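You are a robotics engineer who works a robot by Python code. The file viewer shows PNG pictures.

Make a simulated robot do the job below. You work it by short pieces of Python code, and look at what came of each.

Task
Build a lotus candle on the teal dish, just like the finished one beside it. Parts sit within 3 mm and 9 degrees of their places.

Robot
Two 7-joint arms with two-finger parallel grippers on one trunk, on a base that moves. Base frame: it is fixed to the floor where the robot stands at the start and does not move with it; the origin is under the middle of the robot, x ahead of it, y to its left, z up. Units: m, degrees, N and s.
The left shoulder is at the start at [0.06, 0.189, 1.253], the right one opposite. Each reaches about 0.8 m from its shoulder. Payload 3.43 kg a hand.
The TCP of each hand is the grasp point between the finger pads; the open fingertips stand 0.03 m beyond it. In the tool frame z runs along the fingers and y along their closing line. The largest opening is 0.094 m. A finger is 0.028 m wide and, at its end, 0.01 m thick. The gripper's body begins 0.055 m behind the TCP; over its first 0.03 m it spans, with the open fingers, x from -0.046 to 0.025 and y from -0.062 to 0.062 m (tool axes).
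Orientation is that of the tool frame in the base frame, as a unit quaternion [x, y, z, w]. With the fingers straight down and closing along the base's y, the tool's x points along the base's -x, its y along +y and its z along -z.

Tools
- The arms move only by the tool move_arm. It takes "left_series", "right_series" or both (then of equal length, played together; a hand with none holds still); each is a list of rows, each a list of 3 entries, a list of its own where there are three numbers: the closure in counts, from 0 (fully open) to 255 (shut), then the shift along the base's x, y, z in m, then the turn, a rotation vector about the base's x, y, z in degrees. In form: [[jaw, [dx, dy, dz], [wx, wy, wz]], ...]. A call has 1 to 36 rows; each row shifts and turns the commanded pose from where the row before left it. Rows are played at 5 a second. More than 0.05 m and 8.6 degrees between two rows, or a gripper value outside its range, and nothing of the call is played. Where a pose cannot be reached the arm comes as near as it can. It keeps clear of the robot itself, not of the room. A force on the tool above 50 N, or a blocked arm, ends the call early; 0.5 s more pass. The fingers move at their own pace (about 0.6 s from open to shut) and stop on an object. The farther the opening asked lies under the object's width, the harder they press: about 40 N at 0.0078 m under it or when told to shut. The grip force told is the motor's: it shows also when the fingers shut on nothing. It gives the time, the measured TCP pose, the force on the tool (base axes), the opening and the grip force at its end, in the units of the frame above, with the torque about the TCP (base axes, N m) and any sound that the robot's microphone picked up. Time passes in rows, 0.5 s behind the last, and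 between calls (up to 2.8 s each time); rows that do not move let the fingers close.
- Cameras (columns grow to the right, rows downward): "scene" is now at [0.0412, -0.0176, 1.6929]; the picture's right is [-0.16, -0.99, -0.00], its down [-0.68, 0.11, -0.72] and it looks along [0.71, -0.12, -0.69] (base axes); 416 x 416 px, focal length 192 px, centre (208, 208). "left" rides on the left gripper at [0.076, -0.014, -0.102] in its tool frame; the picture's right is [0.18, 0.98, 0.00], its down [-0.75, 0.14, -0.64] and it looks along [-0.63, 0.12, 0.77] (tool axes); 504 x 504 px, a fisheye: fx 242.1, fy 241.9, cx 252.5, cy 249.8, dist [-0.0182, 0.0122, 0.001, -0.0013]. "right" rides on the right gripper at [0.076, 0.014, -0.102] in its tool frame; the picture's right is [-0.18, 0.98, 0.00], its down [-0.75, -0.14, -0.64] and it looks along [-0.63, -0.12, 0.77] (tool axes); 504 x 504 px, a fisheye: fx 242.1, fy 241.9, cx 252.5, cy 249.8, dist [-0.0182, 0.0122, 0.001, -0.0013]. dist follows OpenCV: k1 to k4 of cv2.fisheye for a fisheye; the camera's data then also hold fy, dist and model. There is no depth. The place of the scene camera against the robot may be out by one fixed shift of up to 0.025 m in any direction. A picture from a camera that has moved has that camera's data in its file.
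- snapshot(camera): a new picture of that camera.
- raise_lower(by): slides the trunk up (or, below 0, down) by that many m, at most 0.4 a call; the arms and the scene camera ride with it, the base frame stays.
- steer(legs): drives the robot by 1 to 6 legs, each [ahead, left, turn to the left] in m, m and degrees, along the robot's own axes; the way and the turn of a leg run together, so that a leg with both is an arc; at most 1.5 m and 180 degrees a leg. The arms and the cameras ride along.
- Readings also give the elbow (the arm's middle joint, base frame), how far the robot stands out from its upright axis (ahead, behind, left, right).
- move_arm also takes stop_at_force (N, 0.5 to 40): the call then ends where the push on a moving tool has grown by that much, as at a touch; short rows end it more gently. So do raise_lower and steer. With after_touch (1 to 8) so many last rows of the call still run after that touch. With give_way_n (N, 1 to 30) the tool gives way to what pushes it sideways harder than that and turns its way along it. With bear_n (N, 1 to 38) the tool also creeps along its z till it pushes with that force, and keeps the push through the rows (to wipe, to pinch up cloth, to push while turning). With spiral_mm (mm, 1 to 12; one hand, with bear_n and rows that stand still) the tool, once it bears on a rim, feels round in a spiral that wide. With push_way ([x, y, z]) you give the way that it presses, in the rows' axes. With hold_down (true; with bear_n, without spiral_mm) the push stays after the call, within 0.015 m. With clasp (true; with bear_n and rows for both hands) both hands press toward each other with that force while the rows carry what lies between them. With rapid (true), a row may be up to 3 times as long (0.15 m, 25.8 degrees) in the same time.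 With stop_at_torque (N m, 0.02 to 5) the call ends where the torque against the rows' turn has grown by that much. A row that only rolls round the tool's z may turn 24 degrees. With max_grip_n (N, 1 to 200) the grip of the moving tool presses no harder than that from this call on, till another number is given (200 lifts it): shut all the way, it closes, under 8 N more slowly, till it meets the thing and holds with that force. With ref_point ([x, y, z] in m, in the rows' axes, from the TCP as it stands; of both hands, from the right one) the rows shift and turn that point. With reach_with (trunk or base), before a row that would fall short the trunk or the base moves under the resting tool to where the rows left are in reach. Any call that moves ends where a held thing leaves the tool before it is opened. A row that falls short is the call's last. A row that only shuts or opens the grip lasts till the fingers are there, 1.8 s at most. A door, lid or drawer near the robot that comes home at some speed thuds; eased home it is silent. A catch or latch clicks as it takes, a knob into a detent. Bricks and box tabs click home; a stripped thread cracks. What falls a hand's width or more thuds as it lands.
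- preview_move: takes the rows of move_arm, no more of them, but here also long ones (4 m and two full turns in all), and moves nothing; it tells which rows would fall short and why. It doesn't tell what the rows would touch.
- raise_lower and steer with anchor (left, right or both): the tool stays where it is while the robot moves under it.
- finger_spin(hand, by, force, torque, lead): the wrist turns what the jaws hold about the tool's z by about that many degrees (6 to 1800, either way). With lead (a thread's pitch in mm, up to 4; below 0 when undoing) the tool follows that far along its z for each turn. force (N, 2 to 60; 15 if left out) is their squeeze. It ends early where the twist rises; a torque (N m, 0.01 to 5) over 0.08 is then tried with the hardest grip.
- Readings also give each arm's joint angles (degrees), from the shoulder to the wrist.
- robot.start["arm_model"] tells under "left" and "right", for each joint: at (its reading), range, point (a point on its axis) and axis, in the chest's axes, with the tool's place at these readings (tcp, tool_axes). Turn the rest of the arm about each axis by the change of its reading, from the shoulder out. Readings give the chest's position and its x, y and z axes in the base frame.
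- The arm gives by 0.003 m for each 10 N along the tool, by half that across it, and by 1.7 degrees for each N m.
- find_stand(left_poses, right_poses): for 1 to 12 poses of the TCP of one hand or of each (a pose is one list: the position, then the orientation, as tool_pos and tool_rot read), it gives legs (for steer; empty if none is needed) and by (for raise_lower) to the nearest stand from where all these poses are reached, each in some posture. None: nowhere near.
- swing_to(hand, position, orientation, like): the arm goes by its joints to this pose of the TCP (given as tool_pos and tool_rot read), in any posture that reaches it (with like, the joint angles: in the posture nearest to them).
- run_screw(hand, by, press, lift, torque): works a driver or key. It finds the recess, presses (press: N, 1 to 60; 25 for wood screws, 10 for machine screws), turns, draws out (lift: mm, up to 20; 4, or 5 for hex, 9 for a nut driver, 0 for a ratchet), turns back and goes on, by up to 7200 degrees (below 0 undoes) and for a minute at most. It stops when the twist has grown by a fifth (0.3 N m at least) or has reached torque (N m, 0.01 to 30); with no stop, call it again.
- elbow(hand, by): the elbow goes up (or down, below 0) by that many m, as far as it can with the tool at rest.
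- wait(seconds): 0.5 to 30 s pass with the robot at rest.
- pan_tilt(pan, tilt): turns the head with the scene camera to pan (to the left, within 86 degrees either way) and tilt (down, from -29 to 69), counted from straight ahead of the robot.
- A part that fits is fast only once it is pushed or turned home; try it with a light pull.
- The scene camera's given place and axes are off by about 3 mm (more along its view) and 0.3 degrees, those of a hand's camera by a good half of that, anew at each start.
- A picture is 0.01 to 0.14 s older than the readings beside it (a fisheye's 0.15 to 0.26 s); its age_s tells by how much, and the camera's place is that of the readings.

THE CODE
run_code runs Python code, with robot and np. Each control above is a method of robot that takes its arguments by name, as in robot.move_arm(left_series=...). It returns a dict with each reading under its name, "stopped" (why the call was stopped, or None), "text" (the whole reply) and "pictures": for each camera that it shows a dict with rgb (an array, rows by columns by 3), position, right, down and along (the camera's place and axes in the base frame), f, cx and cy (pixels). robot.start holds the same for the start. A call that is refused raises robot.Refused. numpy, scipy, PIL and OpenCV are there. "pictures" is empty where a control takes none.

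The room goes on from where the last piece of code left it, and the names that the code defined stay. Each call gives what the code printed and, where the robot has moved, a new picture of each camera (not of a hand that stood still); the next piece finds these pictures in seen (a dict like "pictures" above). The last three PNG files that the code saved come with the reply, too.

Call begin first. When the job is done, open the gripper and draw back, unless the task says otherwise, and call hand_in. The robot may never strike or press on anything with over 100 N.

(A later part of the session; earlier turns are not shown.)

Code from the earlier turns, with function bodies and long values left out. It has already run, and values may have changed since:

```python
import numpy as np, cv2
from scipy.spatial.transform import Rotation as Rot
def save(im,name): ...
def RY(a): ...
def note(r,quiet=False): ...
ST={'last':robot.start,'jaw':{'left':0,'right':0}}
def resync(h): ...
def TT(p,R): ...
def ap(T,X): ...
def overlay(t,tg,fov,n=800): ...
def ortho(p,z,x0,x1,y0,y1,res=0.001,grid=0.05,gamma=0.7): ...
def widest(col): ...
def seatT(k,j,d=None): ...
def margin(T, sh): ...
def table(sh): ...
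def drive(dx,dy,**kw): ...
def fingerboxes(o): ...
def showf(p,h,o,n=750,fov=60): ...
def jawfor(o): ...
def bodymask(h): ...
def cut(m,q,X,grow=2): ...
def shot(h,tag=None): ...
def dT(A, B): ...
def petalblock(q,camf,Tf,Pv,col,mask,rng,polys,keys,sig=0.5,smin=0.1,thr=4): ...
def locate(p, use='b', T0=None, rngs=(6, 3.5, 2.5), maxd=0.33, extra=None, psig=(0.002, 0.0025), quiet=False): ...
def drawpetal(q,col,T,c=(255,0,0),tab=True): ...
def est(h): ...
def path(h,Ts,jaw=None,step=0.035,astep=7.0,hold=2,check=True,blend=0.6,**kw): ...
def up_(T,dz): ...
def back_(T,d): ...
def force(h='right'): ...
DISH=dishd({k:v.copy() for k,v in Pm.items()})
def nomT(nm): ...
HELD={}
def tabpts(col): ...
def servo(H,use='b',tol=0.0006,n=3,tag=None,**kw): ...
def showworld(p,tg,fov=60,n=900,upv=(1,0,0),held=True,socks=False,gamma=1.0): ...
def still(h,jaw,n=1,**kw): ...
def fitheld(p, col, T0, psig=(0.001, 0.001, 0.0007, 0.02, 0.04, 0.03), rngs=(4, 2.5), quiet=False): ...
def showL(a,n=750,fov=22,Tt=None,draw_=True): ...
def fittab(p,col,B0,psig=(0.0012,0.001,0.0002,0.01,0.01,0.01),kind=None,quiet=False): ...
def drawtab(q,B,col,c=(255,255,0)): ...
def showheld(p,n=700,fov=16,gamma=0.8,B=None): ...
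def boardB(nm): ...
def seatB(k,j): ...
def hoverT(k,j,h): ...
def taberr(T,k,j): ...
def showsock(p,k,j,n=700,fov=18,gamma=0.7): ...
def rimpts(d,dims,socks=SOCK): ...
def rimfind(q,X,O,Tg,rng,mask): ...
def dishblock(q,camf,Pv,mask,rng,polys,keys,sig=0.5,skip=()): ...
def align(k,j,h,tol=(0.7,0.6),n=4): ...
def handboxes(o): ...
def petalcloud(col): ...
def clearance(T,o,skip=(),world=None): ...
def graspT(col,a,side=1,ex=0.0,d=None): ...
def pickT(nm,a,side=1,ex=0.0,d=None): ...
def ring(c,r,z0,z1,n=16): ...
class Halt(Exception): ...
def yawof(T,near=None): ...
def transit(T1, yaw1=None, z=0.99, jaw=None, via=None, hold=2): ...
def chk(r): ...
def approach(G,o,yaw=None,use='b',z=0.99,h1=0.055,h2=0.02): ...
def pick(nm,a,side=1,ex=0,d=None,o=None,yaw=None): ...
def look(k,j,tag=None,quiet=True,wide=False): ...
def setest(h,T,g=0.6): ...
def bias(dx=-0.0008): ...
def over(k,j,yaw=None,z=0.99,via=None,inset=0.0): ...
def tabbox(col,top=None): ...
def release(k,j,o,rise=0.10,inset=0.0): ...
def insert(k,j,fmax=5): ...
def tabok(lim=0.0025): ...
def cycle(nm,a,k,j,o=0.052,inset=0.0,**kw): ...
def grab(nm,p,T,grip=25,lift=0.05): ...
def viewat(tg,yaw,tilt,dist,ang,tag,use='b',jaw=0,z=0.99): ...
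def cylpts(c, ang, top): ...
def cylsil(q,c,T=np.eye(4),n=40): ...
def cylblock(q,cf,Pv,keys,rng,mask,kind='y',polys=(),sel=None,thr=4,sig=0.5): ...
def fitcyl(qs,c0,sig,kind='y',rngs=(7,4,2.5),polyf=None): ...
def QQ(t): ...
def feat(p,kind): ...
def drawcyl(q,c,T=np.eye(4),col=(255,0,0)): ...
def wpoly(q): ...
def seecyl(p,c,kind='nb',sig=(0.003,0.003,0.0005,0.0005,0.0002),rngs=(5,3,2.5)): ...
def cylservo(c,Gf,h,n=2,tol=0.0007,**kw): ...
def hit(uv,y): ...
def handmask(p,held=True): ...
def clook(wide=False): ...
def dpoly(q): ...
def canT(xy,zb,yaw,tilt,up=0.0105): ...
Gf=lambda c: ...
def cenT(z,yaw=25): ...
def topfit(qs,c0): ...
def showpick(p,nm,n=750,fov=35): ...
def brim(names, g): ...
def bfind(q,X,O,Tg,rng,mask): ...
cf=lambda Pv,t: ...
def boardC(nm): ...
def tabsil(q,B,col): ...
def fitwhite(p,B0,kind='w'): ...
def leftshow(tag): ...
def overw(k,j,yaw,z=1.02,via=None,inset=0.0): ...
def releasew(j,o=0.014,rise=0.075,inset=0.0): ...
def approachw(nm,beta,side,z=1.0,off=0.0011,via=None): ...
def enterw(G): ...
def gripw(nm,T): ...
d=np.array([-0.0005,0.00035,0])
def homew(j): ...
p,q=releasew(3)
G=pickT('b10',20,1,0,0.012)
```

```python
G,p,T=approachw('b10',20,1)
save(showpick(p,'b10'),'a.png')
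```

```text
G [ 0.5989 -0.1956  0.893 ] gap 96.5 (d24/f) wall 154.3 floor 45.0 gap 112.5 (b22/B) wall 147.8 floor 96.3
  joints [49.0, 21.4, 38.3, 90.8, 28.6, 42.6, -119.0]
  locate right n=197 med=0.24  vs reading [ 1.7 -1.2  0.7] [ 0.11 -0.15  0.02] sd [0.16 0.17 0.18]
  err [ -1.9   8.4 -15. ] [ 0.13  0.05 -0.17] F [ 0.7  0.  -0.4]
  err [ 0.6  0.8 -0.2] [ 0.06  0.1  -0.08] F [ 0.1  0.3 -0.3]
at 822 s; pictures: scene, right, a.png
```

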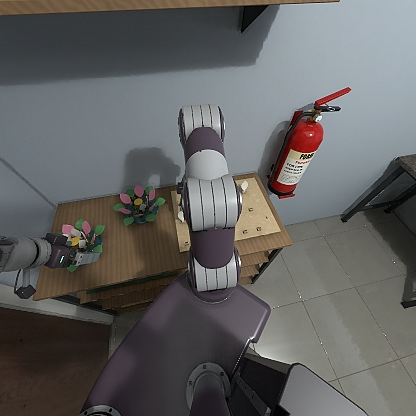

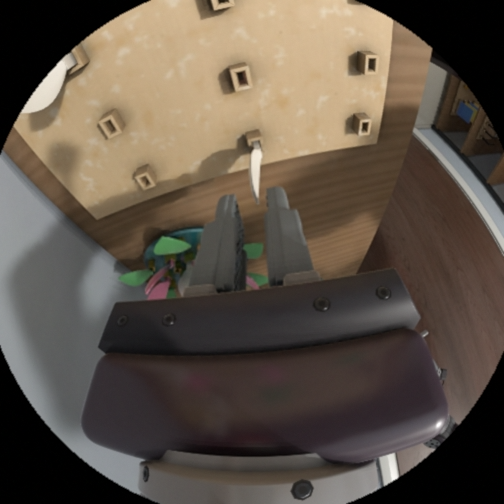

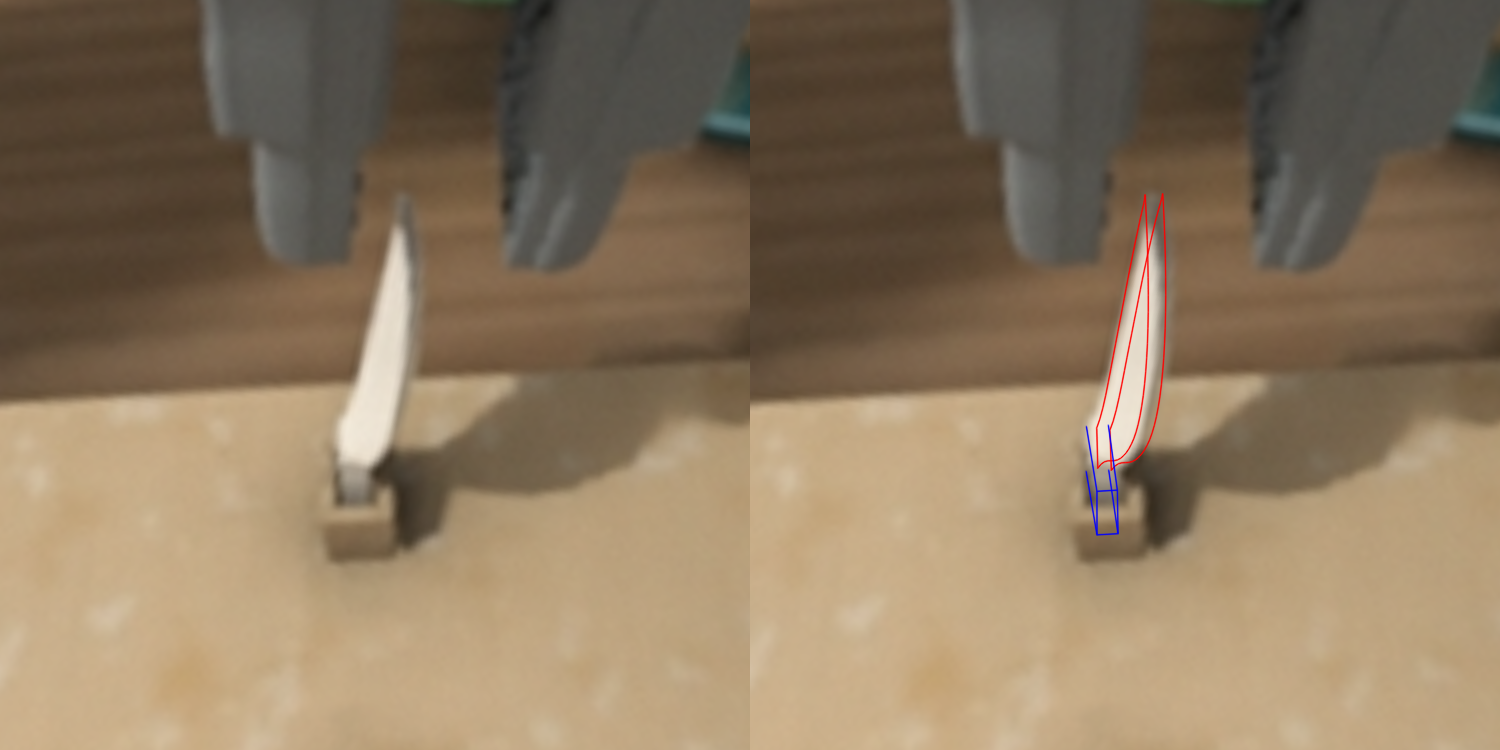

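```python
p,T=enterw(G)
save(showpick(p,'b10'),'a.png')
p=gripw('b10',T)
save(showheld(p,fov=12),'b.png')
for h in (0.085,0.04,0.02,0.0,-0.0143): print(h,clearance(hoverT(0,5,h),0.004), clearance(hoverT(0,5,h),0.014),margin(hoverT(0,5,h),np.array([0.255,-0.258])))
```

```text
locate right n=129 med=0.21  vs reading [ 0.7 -0.4 -0.7] [ 0.03 -0.2   0.03] sd [0.17 0.15 0.2 ]
  err [-0.7  2.2  1.1] [ 0.17  0.11 -0.14] F [ 0.5 -0.4 -0.1]
  err [-0.2  0.1 -0.2] [-0.43  0.13  0.37] F [ 0.1 -0.2 -0. ]
  locate right n=110 med=0.31  vs reading [ 1.5 -0.3  0.5] [ 0.02 -0.28  0.02] sd [0.13 0.11 0.23]
  err [-0.5  0.6  0.9] [ 0.15 -0.01 -0.05] F [ 0.1 -0.2 -0. ]
  err [-0.1 -0.8  0. ] [ 0.13 -0.01 -0.08] F [-0.3  0.   0.2]
  width 0.0038 F [ 0.4 -0.6  0.2] tq [-0.06, -0.13, -0.09]
  moved [ 0.3 -0.   0.2] [ 0.   -0.09 -0.23]
  lift None [-0.2  0.2  0.2] [0.0, -0.01, 0.0]
  tab n=21 med=0.12 [-0.27  0.32  0.01] [-0.   0.1 -0.1] bias px [0.66] sd [0.09 0.31 0.2 ]
  width 0.0037
0.085 gap 74.2 (d04/f) wall 22.8 floor 148.2 gap 74.2 (d04/f) wall 22.8 floor 147.6 (np.float64(0.06148225041966998), np.float64(1.32317088536497))
0.04 gap 37.1 (d04/f) wall 22.8 floor 103.2 gap 36.7 (d04/f) wall 22.8 floor 102.6 (np.float64(0.06148225041966998), np.float64(1.2781708853649698))
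0.02 gap 26.5 (d04/f) wall 22.8 floor 83.2 gap 26.4 (d04/f) wall 22.8 floor 82.6 (np.float64(0.06148225041966998), np.float64(1.25817088536497))
0.0 gap 18.0 (cup/f) wall 22.8 floor 63.2 gap 15.8 (cup/f) wall 22.8 floor 62.6 (np.float64(0.06148225041966998), np.float64(1.23817088536497))
-0.0143 gap 11.2 (cup/f) wall 22.8 floor 48.9 gap 6.4 (cup/f) wall 22.8 floor 48.3 (np.float64(0.06148225041966998), np.float64(1.22387088536497))
at 835 s; pictures: scene, right, a.png, b.png
```

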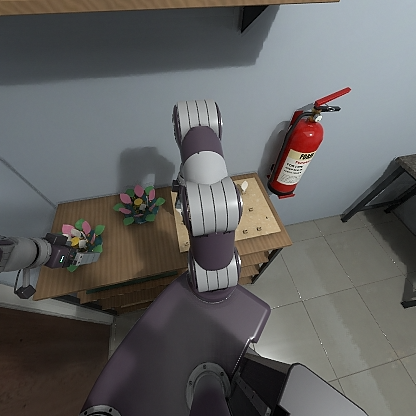

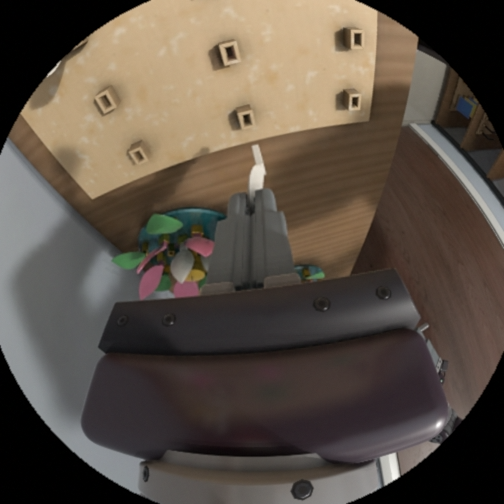

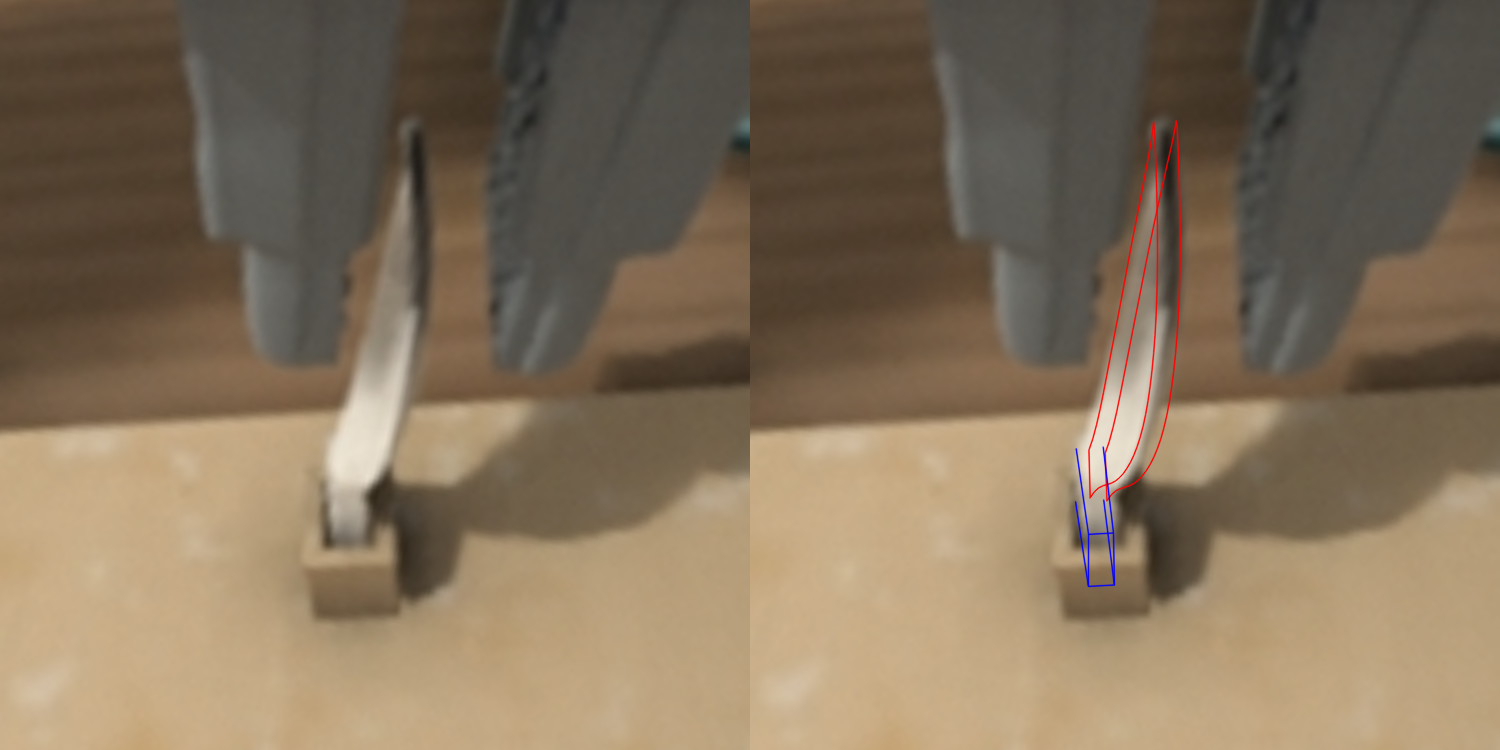

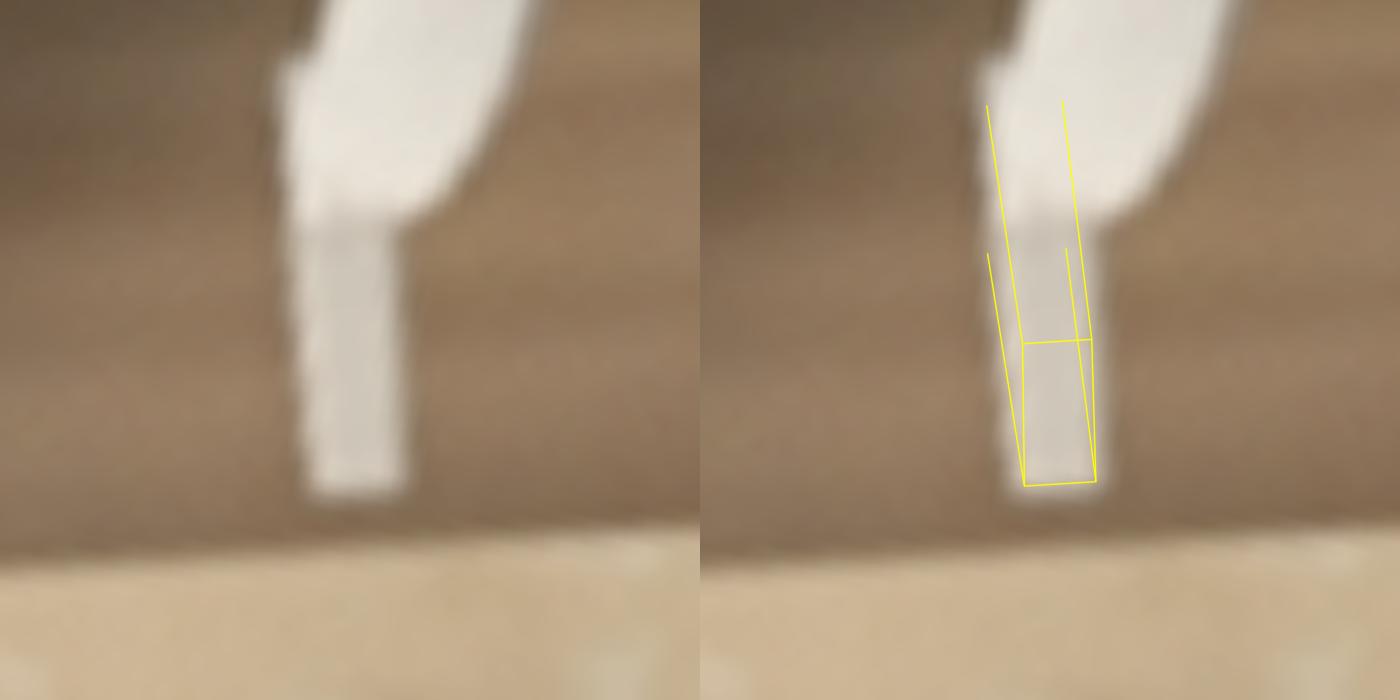

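```python
p,T,e=overw(0,5,60,inset=0.02)
save(showsock(p,0,5,fov=35),'a.png')
```

```text
joints [25.4, 36.6, 23.7, 70.7, 28.1, 41.4, -60.2]
  locate right n=493 med=0.22  vs reading [ 1.6 -0.1  0.6] [-0.23 -0.06 -0.27] sd [0.24 0.27 0.25]
  tab at [-14.26  -8.11  82.37] [-0.1  0.   0. ] F [ 0.3 -0.  -0.2]
  tab at [ 0.26 -1.51 72.99] [-0.  -0.4 -0.4] F [ 0.4 -0.2  0. ]
at 839 s; pictures: scene, right, a.png
```

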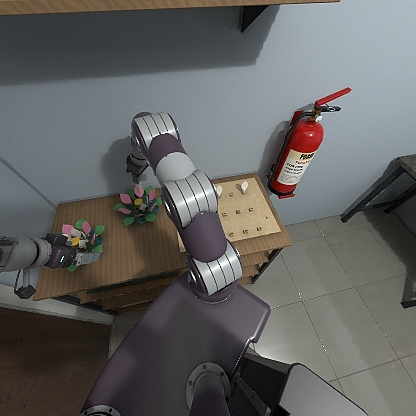

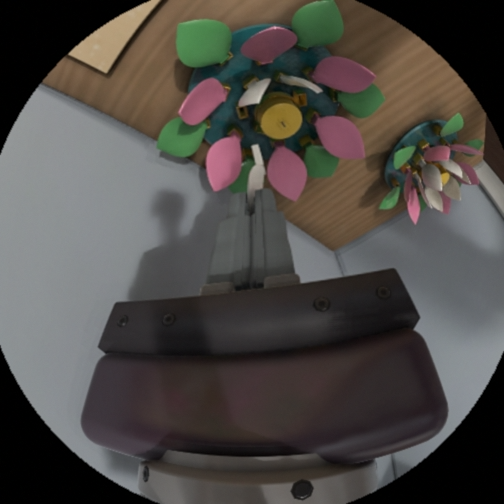

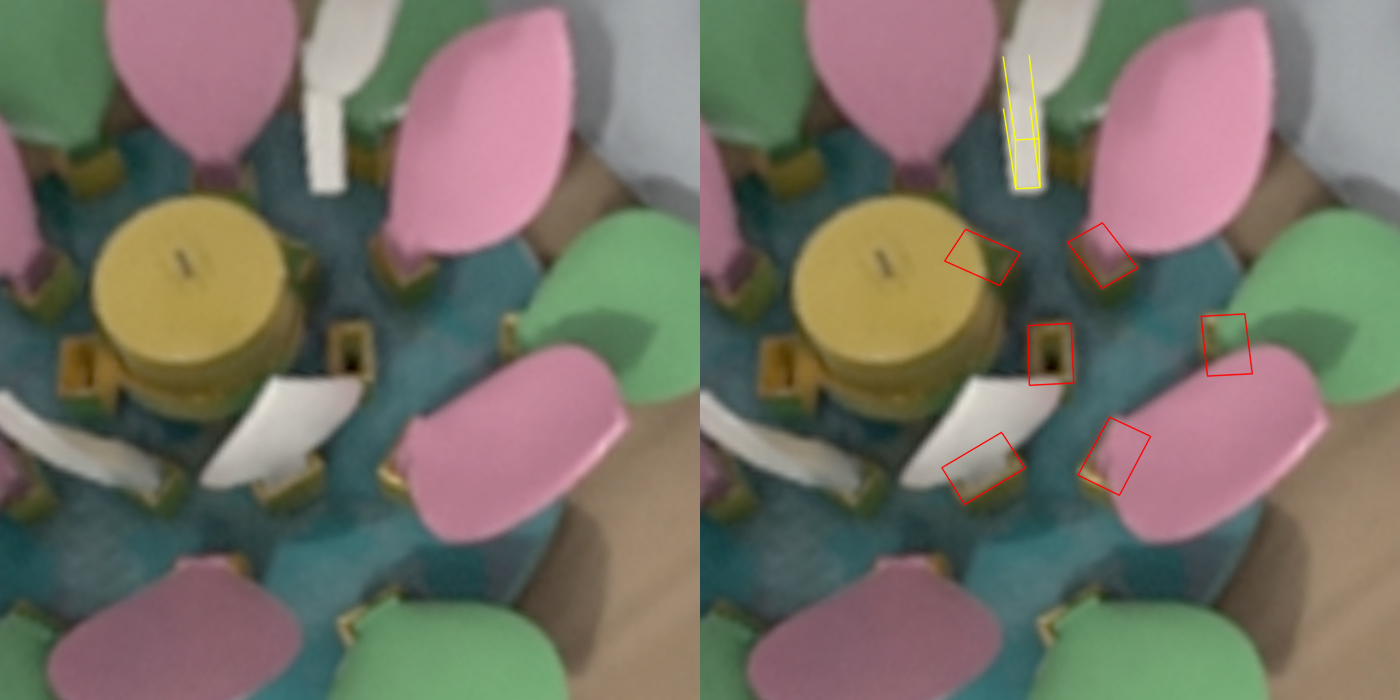

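```python
def lowerw(j):
    for h in (0.035,0.012,0.003):
        chk(path('right',[hoverT(0,j,h)],step=0.005,hold=3,stop_at_force=3)); p,T,e=look(0,j)
    return p,T,e
p,T,e=lowerw(5)
save(showsock(p,0,5,fov=20),'a.png')
```

```text
tab at [ 0.63  0.09 35.08] [-0.1 -0.2  0.1] F [0.  0.3 0.1]
  tab at [ 0.34 -1.43 11.64] [-0.2  0.3  0.1] F [-0.2 -0.1 -0.2]
  tab at [-0.01  0.19  2.62] [0.3 0.2 0.1] F [0.1 0.2 0.1]
at 845 s; pictures: scene, right, a.png
```

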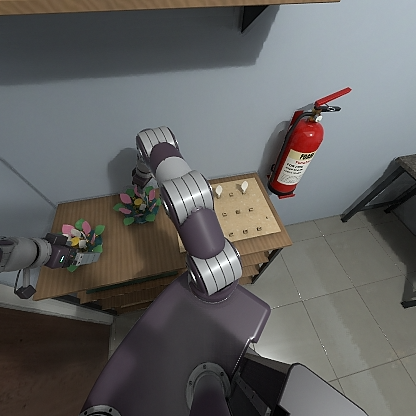

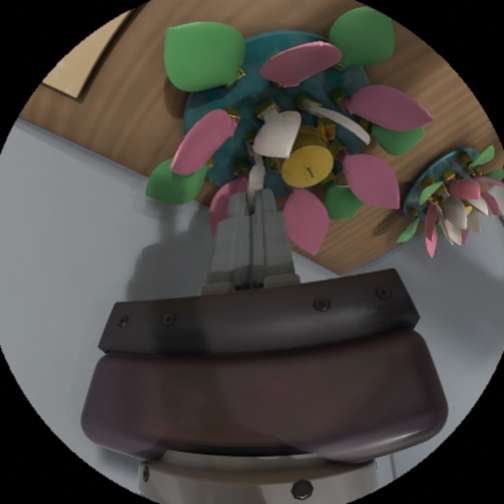

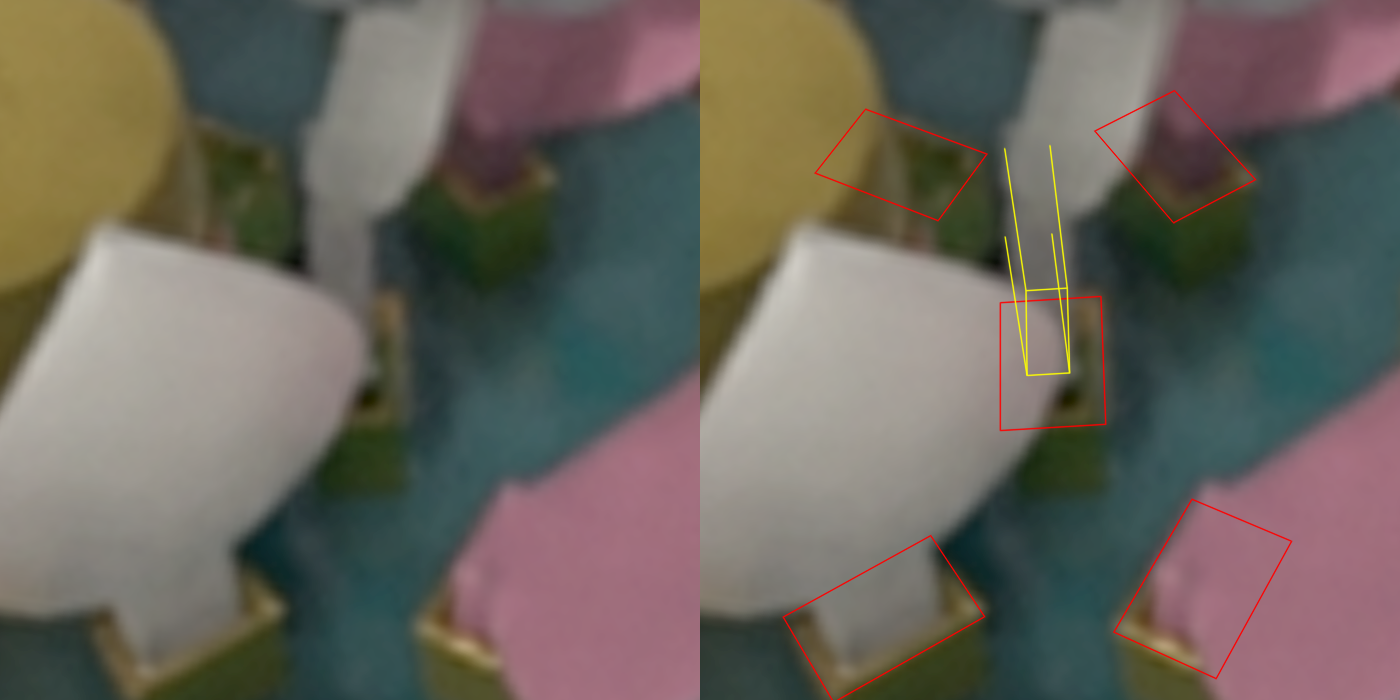

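```python
p,T,e=insert(0,5)
p,T,e=homew(5)
save(showsock(p,0,5,fov=24),'a.png')
```

```text
tab at [0.44 0.2  1.89] [-0.2  0.1 -0.4] F [ 0.   0.  -0.3]
  tab at [ 0.61  0.32 -5.76] [-0.2  0.   0. ] F [-2.   0.3  2.3]
STOPPED: stopped in row 18 (right hand): the force on the tool changed by as much as was asked; the commanded pose now lies on the row's line, as far along as the tool got
  tab at [  0.03   0.35 -13.56] [-0.2 -0.3 -0. ] F [-0.6 -0.1 -0.7]
  tab at [  0.16   0.24 -13.6 ] [ 0.1 -0.2 -0.1] F [-1.1  1.5  2.8]
  tab at [  0.19   0.22 -13.68] [ 0.2 -0.3 -0.1] F [-0.3  0.9  6.9]
  held n=10 med=0.16 [-0.1 -0.   0. ] [-0.3  0.8  0.1] sd [0.5 0.7 0.6] [1.1 1.4 1.6]
  tab at [  0.28   0.23 -13.77] [-0.  -0.2 -0.1] F [-2. -0.  9.]
  went 0.33 None [0.02, 0.14, -0.03]
at 860 s; pictures: scene, right, a.png
```

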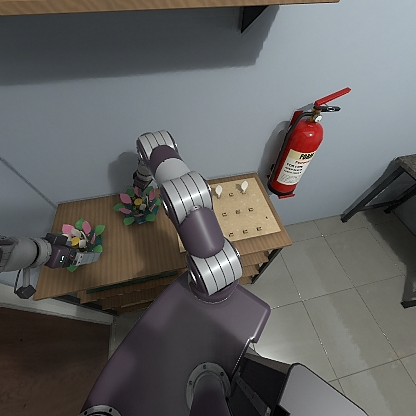

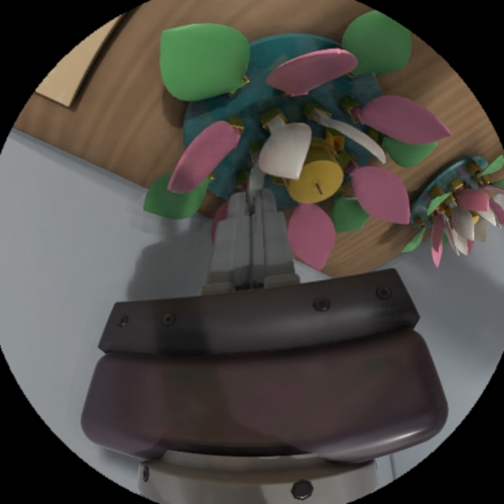

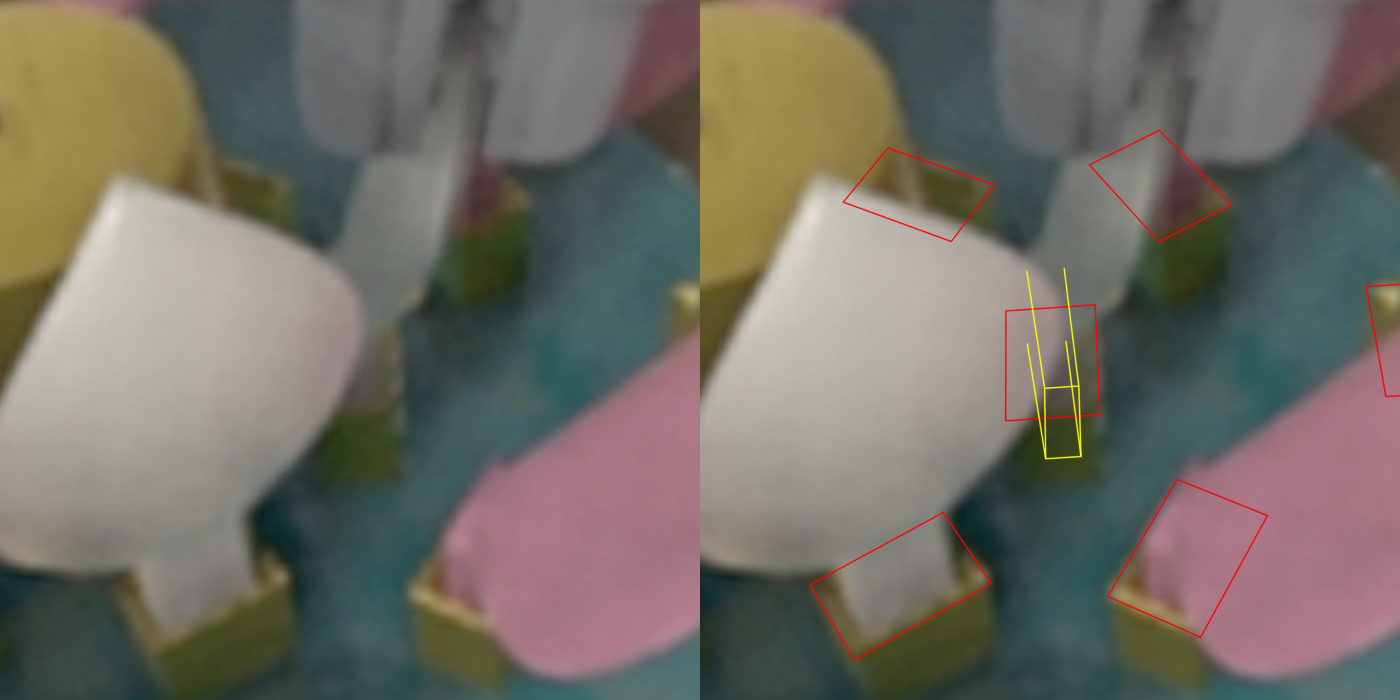

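```python
r=robot.move_arm(right_series=[[255,[0,0,0.0007],[0,0,0]]]*2+[[255,[0,0,0],[0,0,0]]]*3); note(r); resync('right'); print(force())
p,T,e=look(0,5)
p,q=releasew(5,inset=0.02)
save(showworld(q,np.r_[DISH['c'],0.86],fov=55),'a.png')
sh=np.array([0.255,-0.258])
for nm,b in (('b23',15),('b25',20),('b25',25),('b22',10)):
    G=pickT(nm,b,-1,0,0.012); print(nm,b,G[:3,3], clearance(G,0.018,skip=(nm,)),clearance(back_(G,0.06),0.018,skip=(nm,)), margin(G,sh),margin(back_(G,0.06),sh))
```

```text
[-0.25  1.25  6.71]
  tab at [  0.18   0.3  -13.78] [ 0.2 -0.3 -0.1] F [-0.2  1.2  6.7]
  open 0.0137 [-0.2  0.5  0.4]
  locate right n=496 med=0.23  vs reading [1.8 0.5 1.6] [-0.21 -0.09 -0.3 ] sd [0.19 0.22 0.23]
b23 15 [ 0.7128 -0.3798  0.894 ] gap 35.9 (b22/f) wall 46.0 floor 46.3 gap 47.5 (b22/f) wall 39.0 floor 103.8 (np.float64(0.028859404652418763), np.float64(1.283331712067562)) (np.float64(0.024307580211246127), np.float64(1.3408463372184096))
b25 20 [ 0.7178 -0.5106  0.893 ] gap 50.4 (b23/C) wall 45.5 floor 45.0 gap 97.8 (b23/f) wall 38.7 floor 100.9 (np.float64(0.013064073693382694), np.float64(1.2594918922950054)) (np.float64(0.011046787890300558), np.float64(1.3190636160556257))
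b25 25 [ 0.7177 -0.5091  0.8924] gap 39.2 (b23/C) wall 46.4 floor 44.2 gap 93.6 (b23/f) wall 39.9 floor 98.2 (np.float64(0.01750468180220166), np.float64(1.2557228304087364)) (np.float64(0.016473543644666577), np.float64(1.3132522067092647))
b22 10 [ 0.7106 -0.3151  0.8943] gap 33.5 (b23/f) wall 46.0 floor 47.2 gap 67.4 (b23/f) wall 38.8 floor 105.8 (np.float64(0.030859055453608064), np.float64(1.290770460171204)) (np.float64(0.024322408039487375), np.float64(1.349409381730793))
at 866 s; pictures: scene, right, a.png
```

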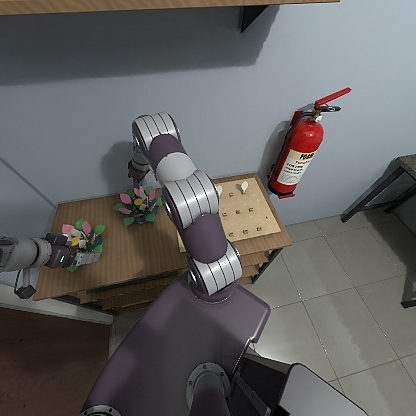

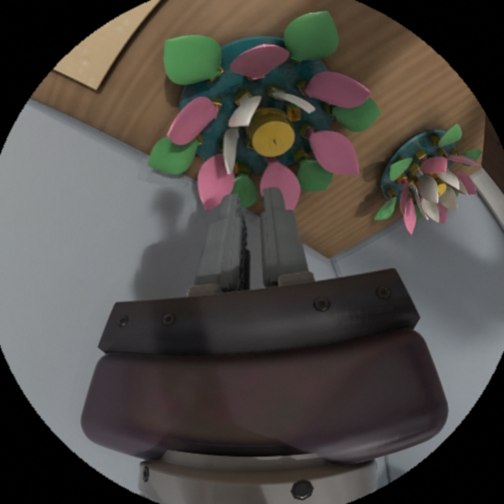

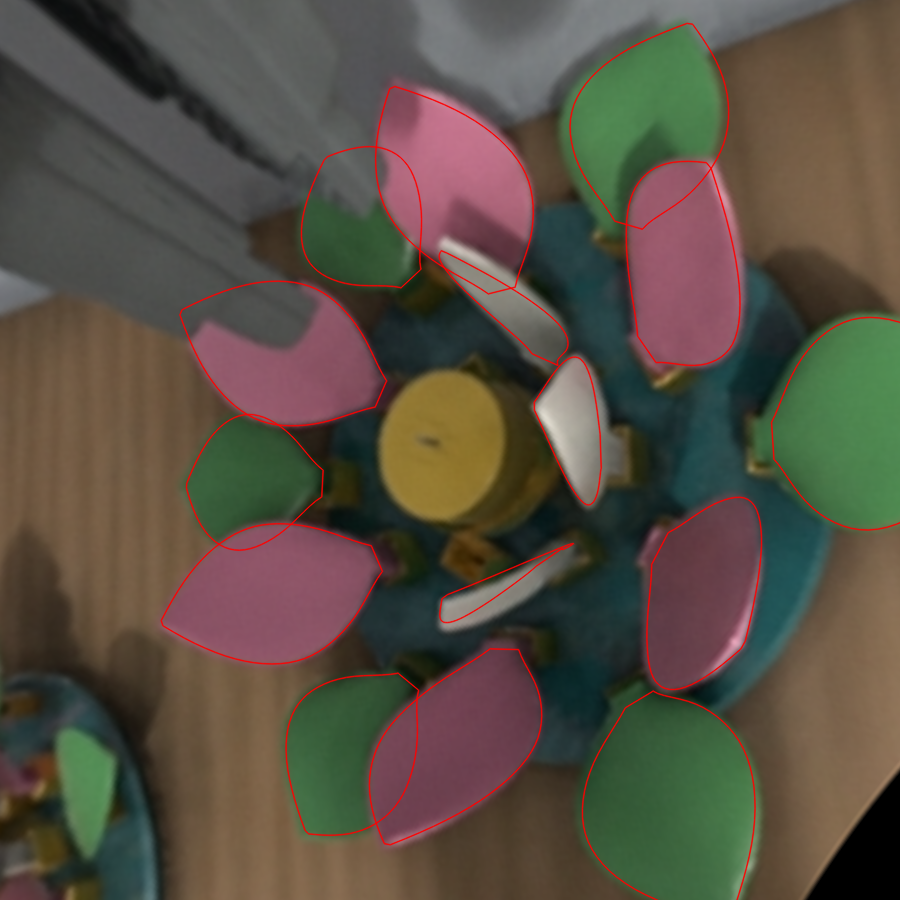

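```python
G,p,T=approachw('b23',15,-1,via=(-0.05,0,0),z=0.99)
save(showpick(p,'b23'),'a.png')
```

```text
G [ 0.7139 -0.3798  0.894 ] gap 35.9 (b22/f) wall 44.9 floor 46.3 gap 45.4 (b22/f) wall 38.5 floor 99.0
  joints [50.7, 45.0, 17.8, 72.1, -20.2, 51.4, 93.9]
  locate right n=97 med=0.36  vs reading [2.8 1.4 0.7] [ 0.09 -0.06  0.03] sd [0.28 0.18 0.37]
  err [ -1.7  -5.8 -17.4] [-0.31  0.1  -0.25] F [ 0.2  0.1 -0.3]
  err [ 0.  -0.1  0.2] [ 0.26 -0.    0.3 ] F [0.3 0.  0.1]
at 873 s; pictures: scene, right, a.png
```

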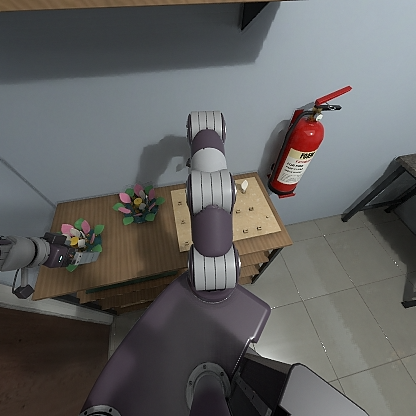

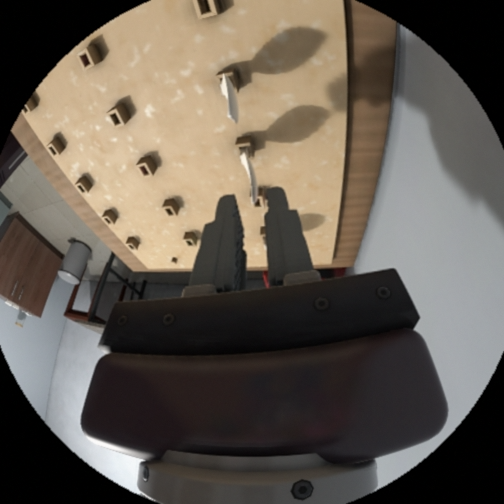

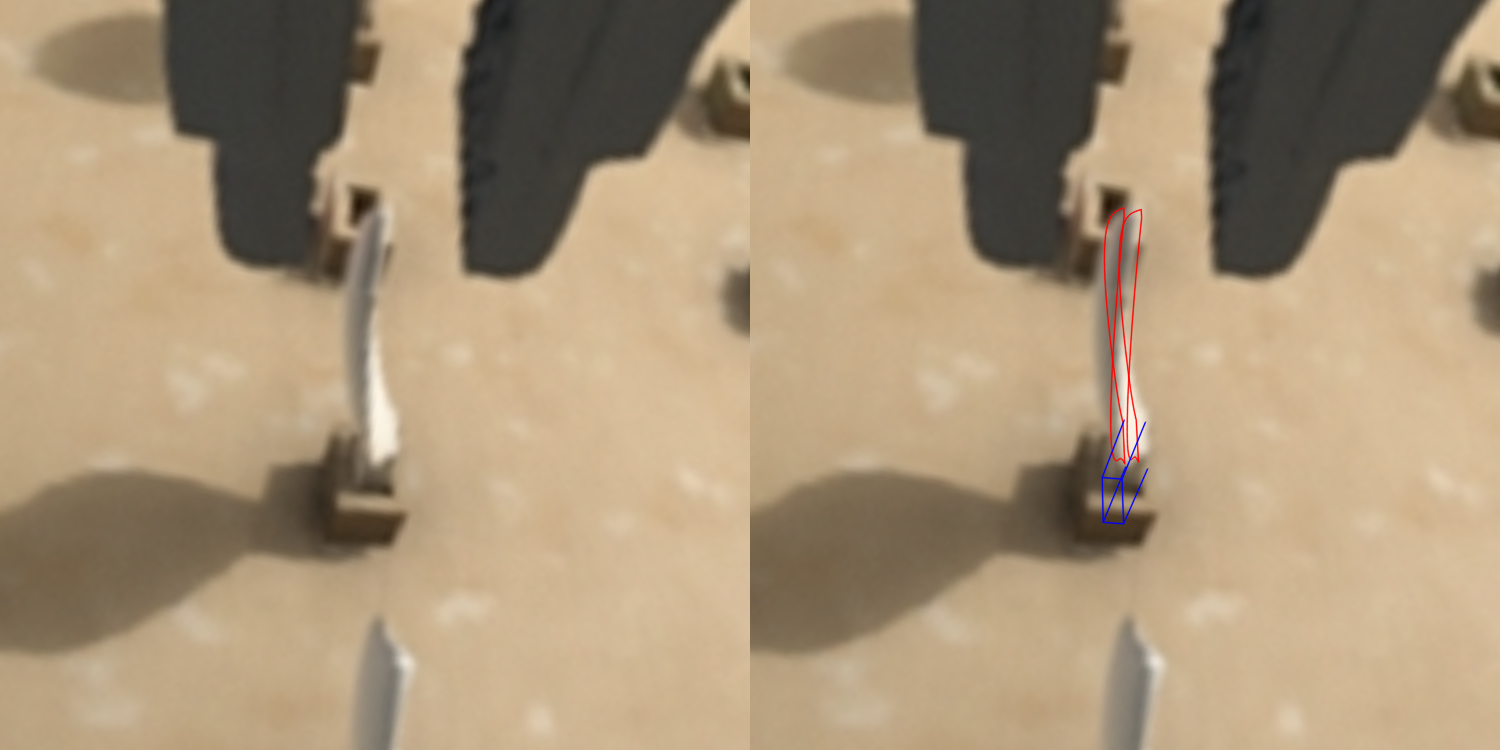

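```python
p,T=enterw(G)
save(showpick(p,'b23'),'a.png')
```

```text
locate right n=87 med=0.25  vs reading [1.8 0.8 1.4] [ 0.02 -0.13 -0.04] sd [0.17 0.1  0.36]
  err [-2.4  0.1 -0.6] [-0.19  0.04 -0.22] F [-0.1 -0.2  0.1]
  err [-0.7  0.3  0.5] [-0.24  0.02 -0.27] F [-0.2 -0.1  0.3]
  locate right n=32 med=1.07  vs reading [-1.6 -3.5 -8.5] [-0.17 -0.07 -0.49] sd [0.29 0.12 0.74]
  err [3.6 3.9 9.9] [0.48 0.14 0.81] F [0.1 0.  0.2]
  path: off by [-0.2  4.1  6.9]
  err [-2.1 -4.  -7.5] [-0.24  0.14 -0.28] F [0.1 0.3 0.2]
  err [-0.7  0.5 -0.9] [-0.19  0.08 -0.43] F [-0.4 -0.3 -0.2]
  err [-1.2 -0.4  0.6] [0.34 0.12 0.29] F [-0.6 -0.3 -0.2]
at 881 s; pictures: scene, right, a.png
```

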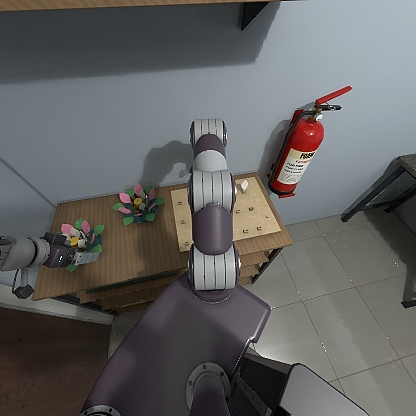

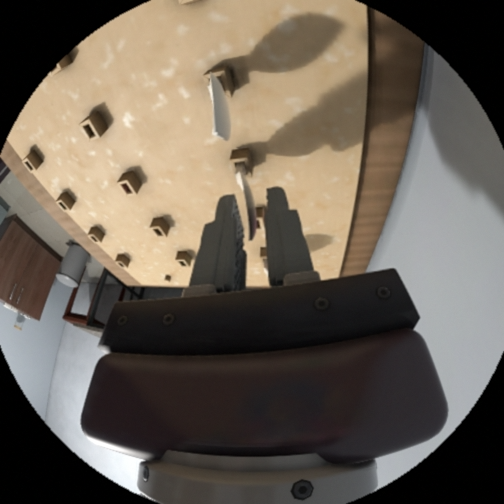

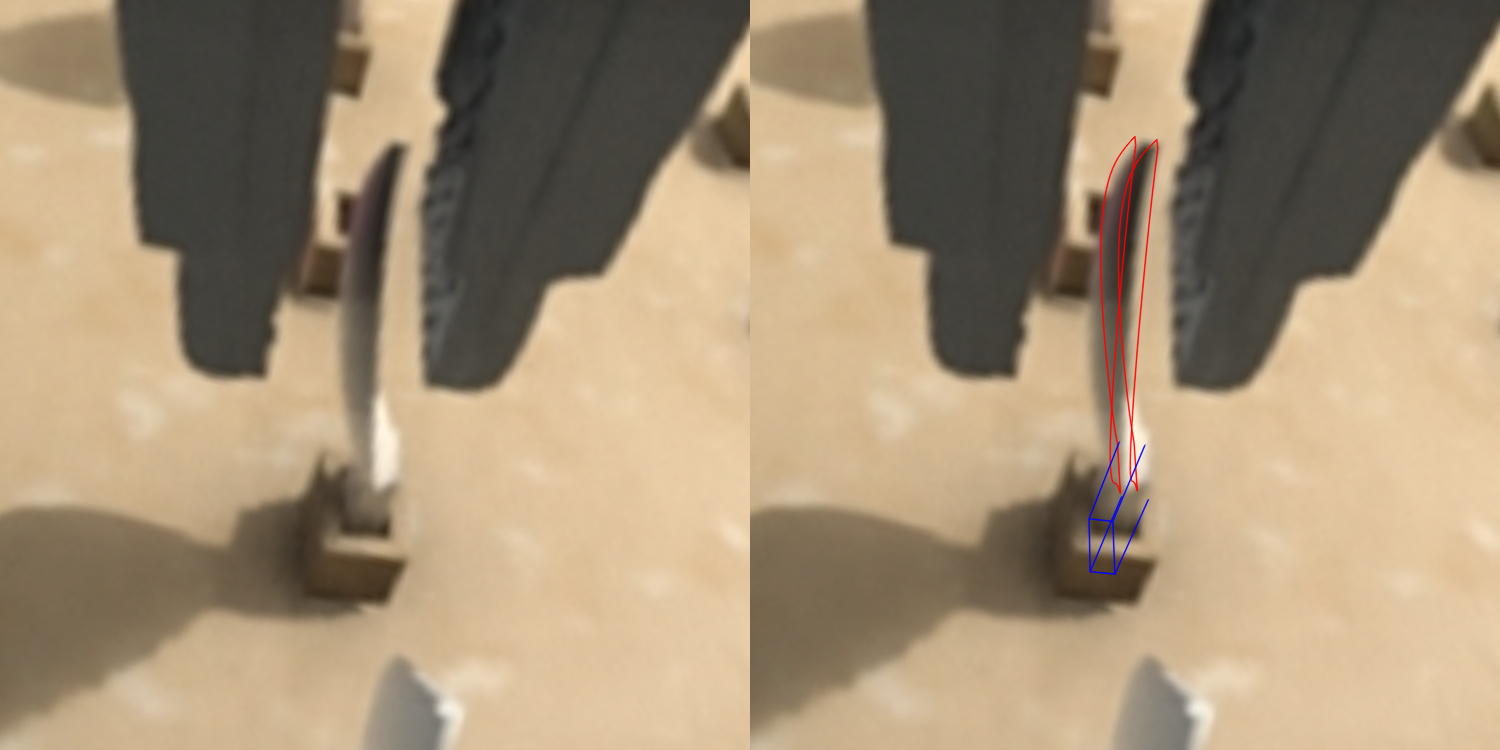

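```python
def servo2(H,use='b',tol=0.0006,n=3,**kw):
    for i in range(n+1):
        p=shot('right'); T0=TT(p['T0'][:3,3]+ST.get('boff',0),p['T0'][:3,:3])
        T=locate(p,use,quiet=False,T0=T0,rngs=(4,3,2.5),psig=(0.0015,0.0025))
        if np.linalg.norm(T[:3,3]-T0[:3,3])>0.004: raise Halt('doubtful fit')
        ST['boff']=0.5*ST.get('boff',0)+0.5*(T[:3,3]-p['T0'][:3,3])
        setest('right',T); e=H[:3,3]-T[:3,3]; el=T[:3,:3].T@e
        print('  err',*dT(T,H),'F',force().round(1))
        if (abs(el[1])<tol and np.linalg.norm(e)<2.2*tol) or i==n: return p,T
        r=path('right',[H],hold=3,**kw)
        if r.get('stopped'): raise RuntimeError('stopped')
ST['boff']=T[:3,3]-p['T0'][:3,3]; print(ST['boff'])
p,T=servo2(G,tol=0.0005,n=3,stop_at_force=3)
save(showpick(p,'b23'),'a.png')
```

```text
[ 0.0007 -0.0003 -0.0008]
  locate right n=29 med=0.58  vs reading [ 0.7 -0.3 -0.9] [ 0.08 -0.18 -0.02] sd [0.17 0.18 0.73]
  err [-1.1 -0.3  0.7] [0.34 0.11 0.31] F [-0.6 -0.3 -0.2]
  locate right n=30 med=0.28  vs reading [ 1.   0.2 -1. ] [ 0.06 -0.05  0.19] sd [0.31 0.17 1.06]
  err [ 0.3  0.6 -0.2] [-0.17 -0.05 -0.4 ] F [-0.3  0.   0.1]
at 882 s; pictures: scene, a.png
```

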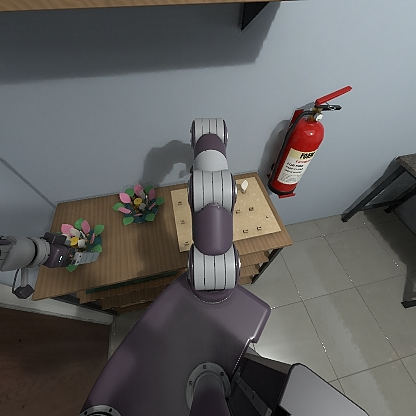

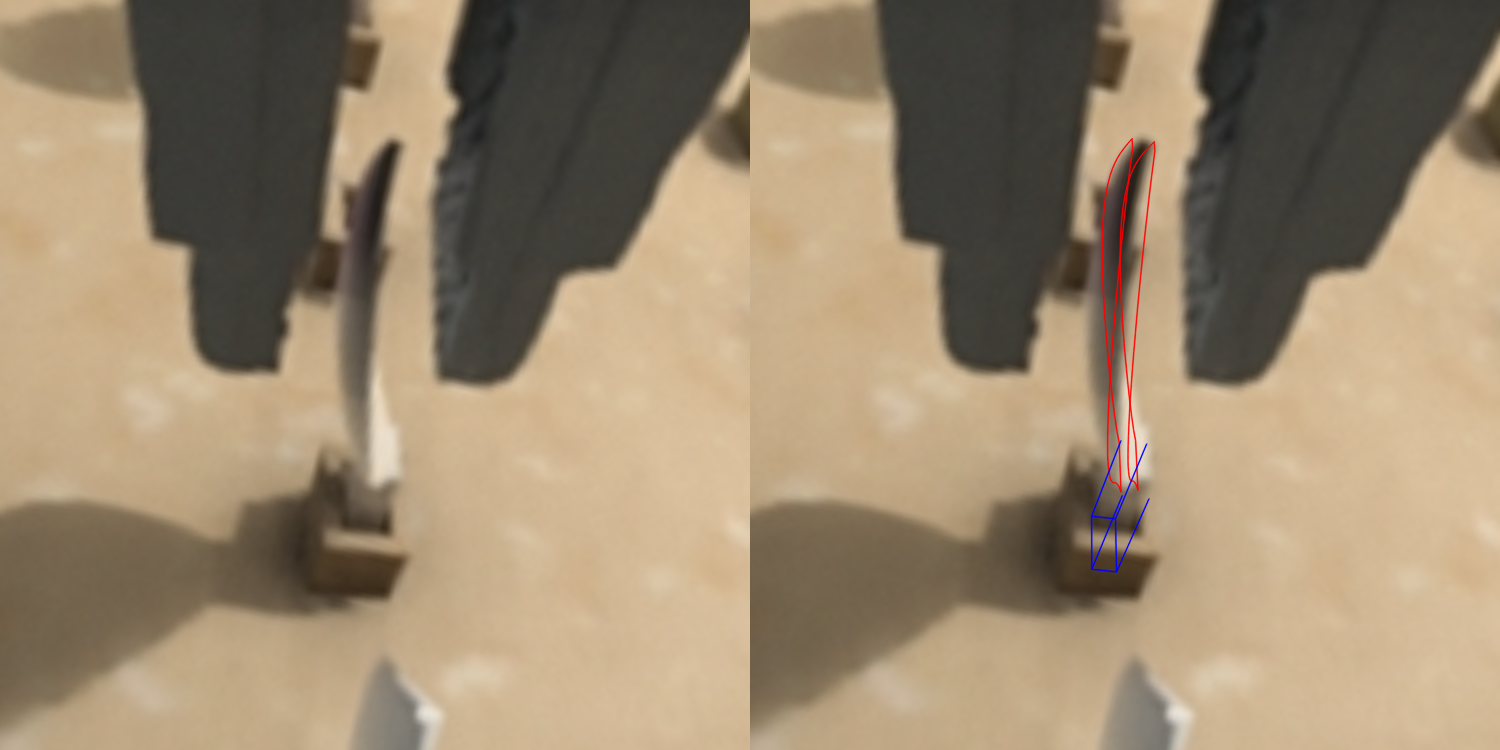

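```python
p=gripw('b23',T)
save(showheld(p,fov=12),'b.png')
for h in (0.085,0.04,0.02,0.0,-0.0143): print(h,clearance(hoverT(0,1,h),0.004), clearance(hoverT(0,1,h),0.014),margin(hoverT(0,1,h),np.array([0.255,-0.258])))
```

```text
width 0.0038 F [1.3 0.4 0.5] tq [0.09, -0.25, 0.06]
  moved [ 1.   0.1 -0.2] [-0.   -0.03 -0.04]
STOPPED: stopped in row 4 (right hand): the force on the tool changed by as much as was asked; the commanded pose now lies on the row's line, as far along as the tool got
  lift stopped in row 4 (right hand): the force on the tool changed by as much as was asked; the commanded pose now lies on the row's line, as far along as the tool got [-0.6 -1.  -6.5] [0.02, -0.11, 0.06]
Traceback (most recent call last):
  File "code128", line 2, in <module>
    p=gripw('b23',T)
  File "code114", line 9, in gripw
    if r.get('stopped'): raise Halt('lift stopped')
                         ^^^^^^^^^^^^^^^^^^^^^^^^^^
Halt: lift stopped
at 885 s; pictures: scene, right
```

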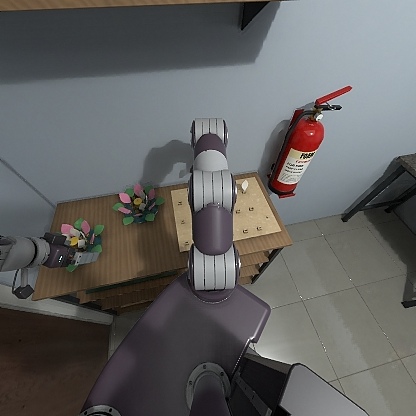

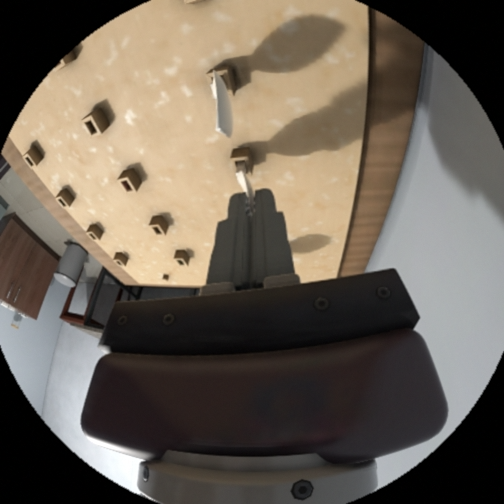

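```python
def couple():
    r=note(robot.wait(seconds=0.8)); F=np.array(r['right_mean force']) if r.get('right_mean force') is not None else force(); tq=np.array(r['right_wrist_torque'])
    Te=est('right'); B=Te@(HELD['B'] if HELD.get('B') is not None else HELD['B0']); c=ap(B,[[0,0,0.007]])[0]
    M=tq-np.cross(c-Te[:3,3],F); print('  F',F.round(1),'couple at tab',M.round(3),'w',r['right_grip_width']); return F,M,c
F,M,c=couple()
def turnabout(c,w,sh=np.zeros(3),**kw):
    Te=est('right'); R=Rot.from_rotvec(np.radians(w)).as_matrix(); Tn=TT(c+R@(Te[:3,3]-c)+sh,R@Te[:3,:3])
    r=path('right',[Tn],step=0.0008,astep=0.5,hold=2,**kw); return r
p=shot('right'); print(dT(p['T0'],T))
r=turnabout(c,np.array([0,-1.0,0]),stop_at_force=6); print(r.get('stopped'))
F,M,c=couple()
```

```text
F [ 0.9 -0.3 -4.2] couple at tab [-0.006  0.015  0.041] w 0.0038
(array([-0.1,  0.7, -2.9]), array([-0.15, -0.19,  0.02]))
None
  F [ 1.9 -0.9 -0.8] couple at tab [-0.012 -0.025  0.038] w 0.0038
at 887 s; pictures: scene
```

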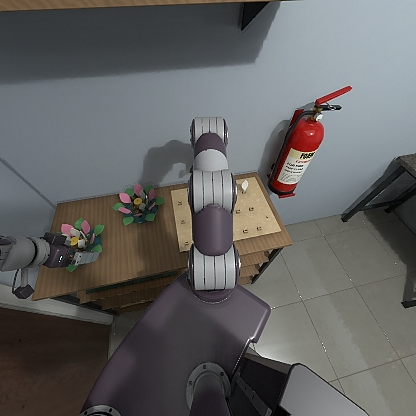

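```python
r=turnabout(c,np.array([0,0,1.5]),sh=np.array([0.0003,-0.0001,0]),stop_at_force=6); print(r.get('stopped'))
F,M,c=couple()
r=path('right',[up_(est('right'),0.014)],step=0.0015,hold=2,stop_at_force=6); print('  lift',r.get('stopped'))
F,M,c=couple()
```

```text
None
  F [ 2.  -2.   0.6] couple at tab [-0.004  0.006  0.001] w 0.0038
  lift None
  F [-0.1  0.   0. ] couple at tab [-0.021 -0.025 -0.039] w 0.0038
at 893 s; pictures: scene, right
```

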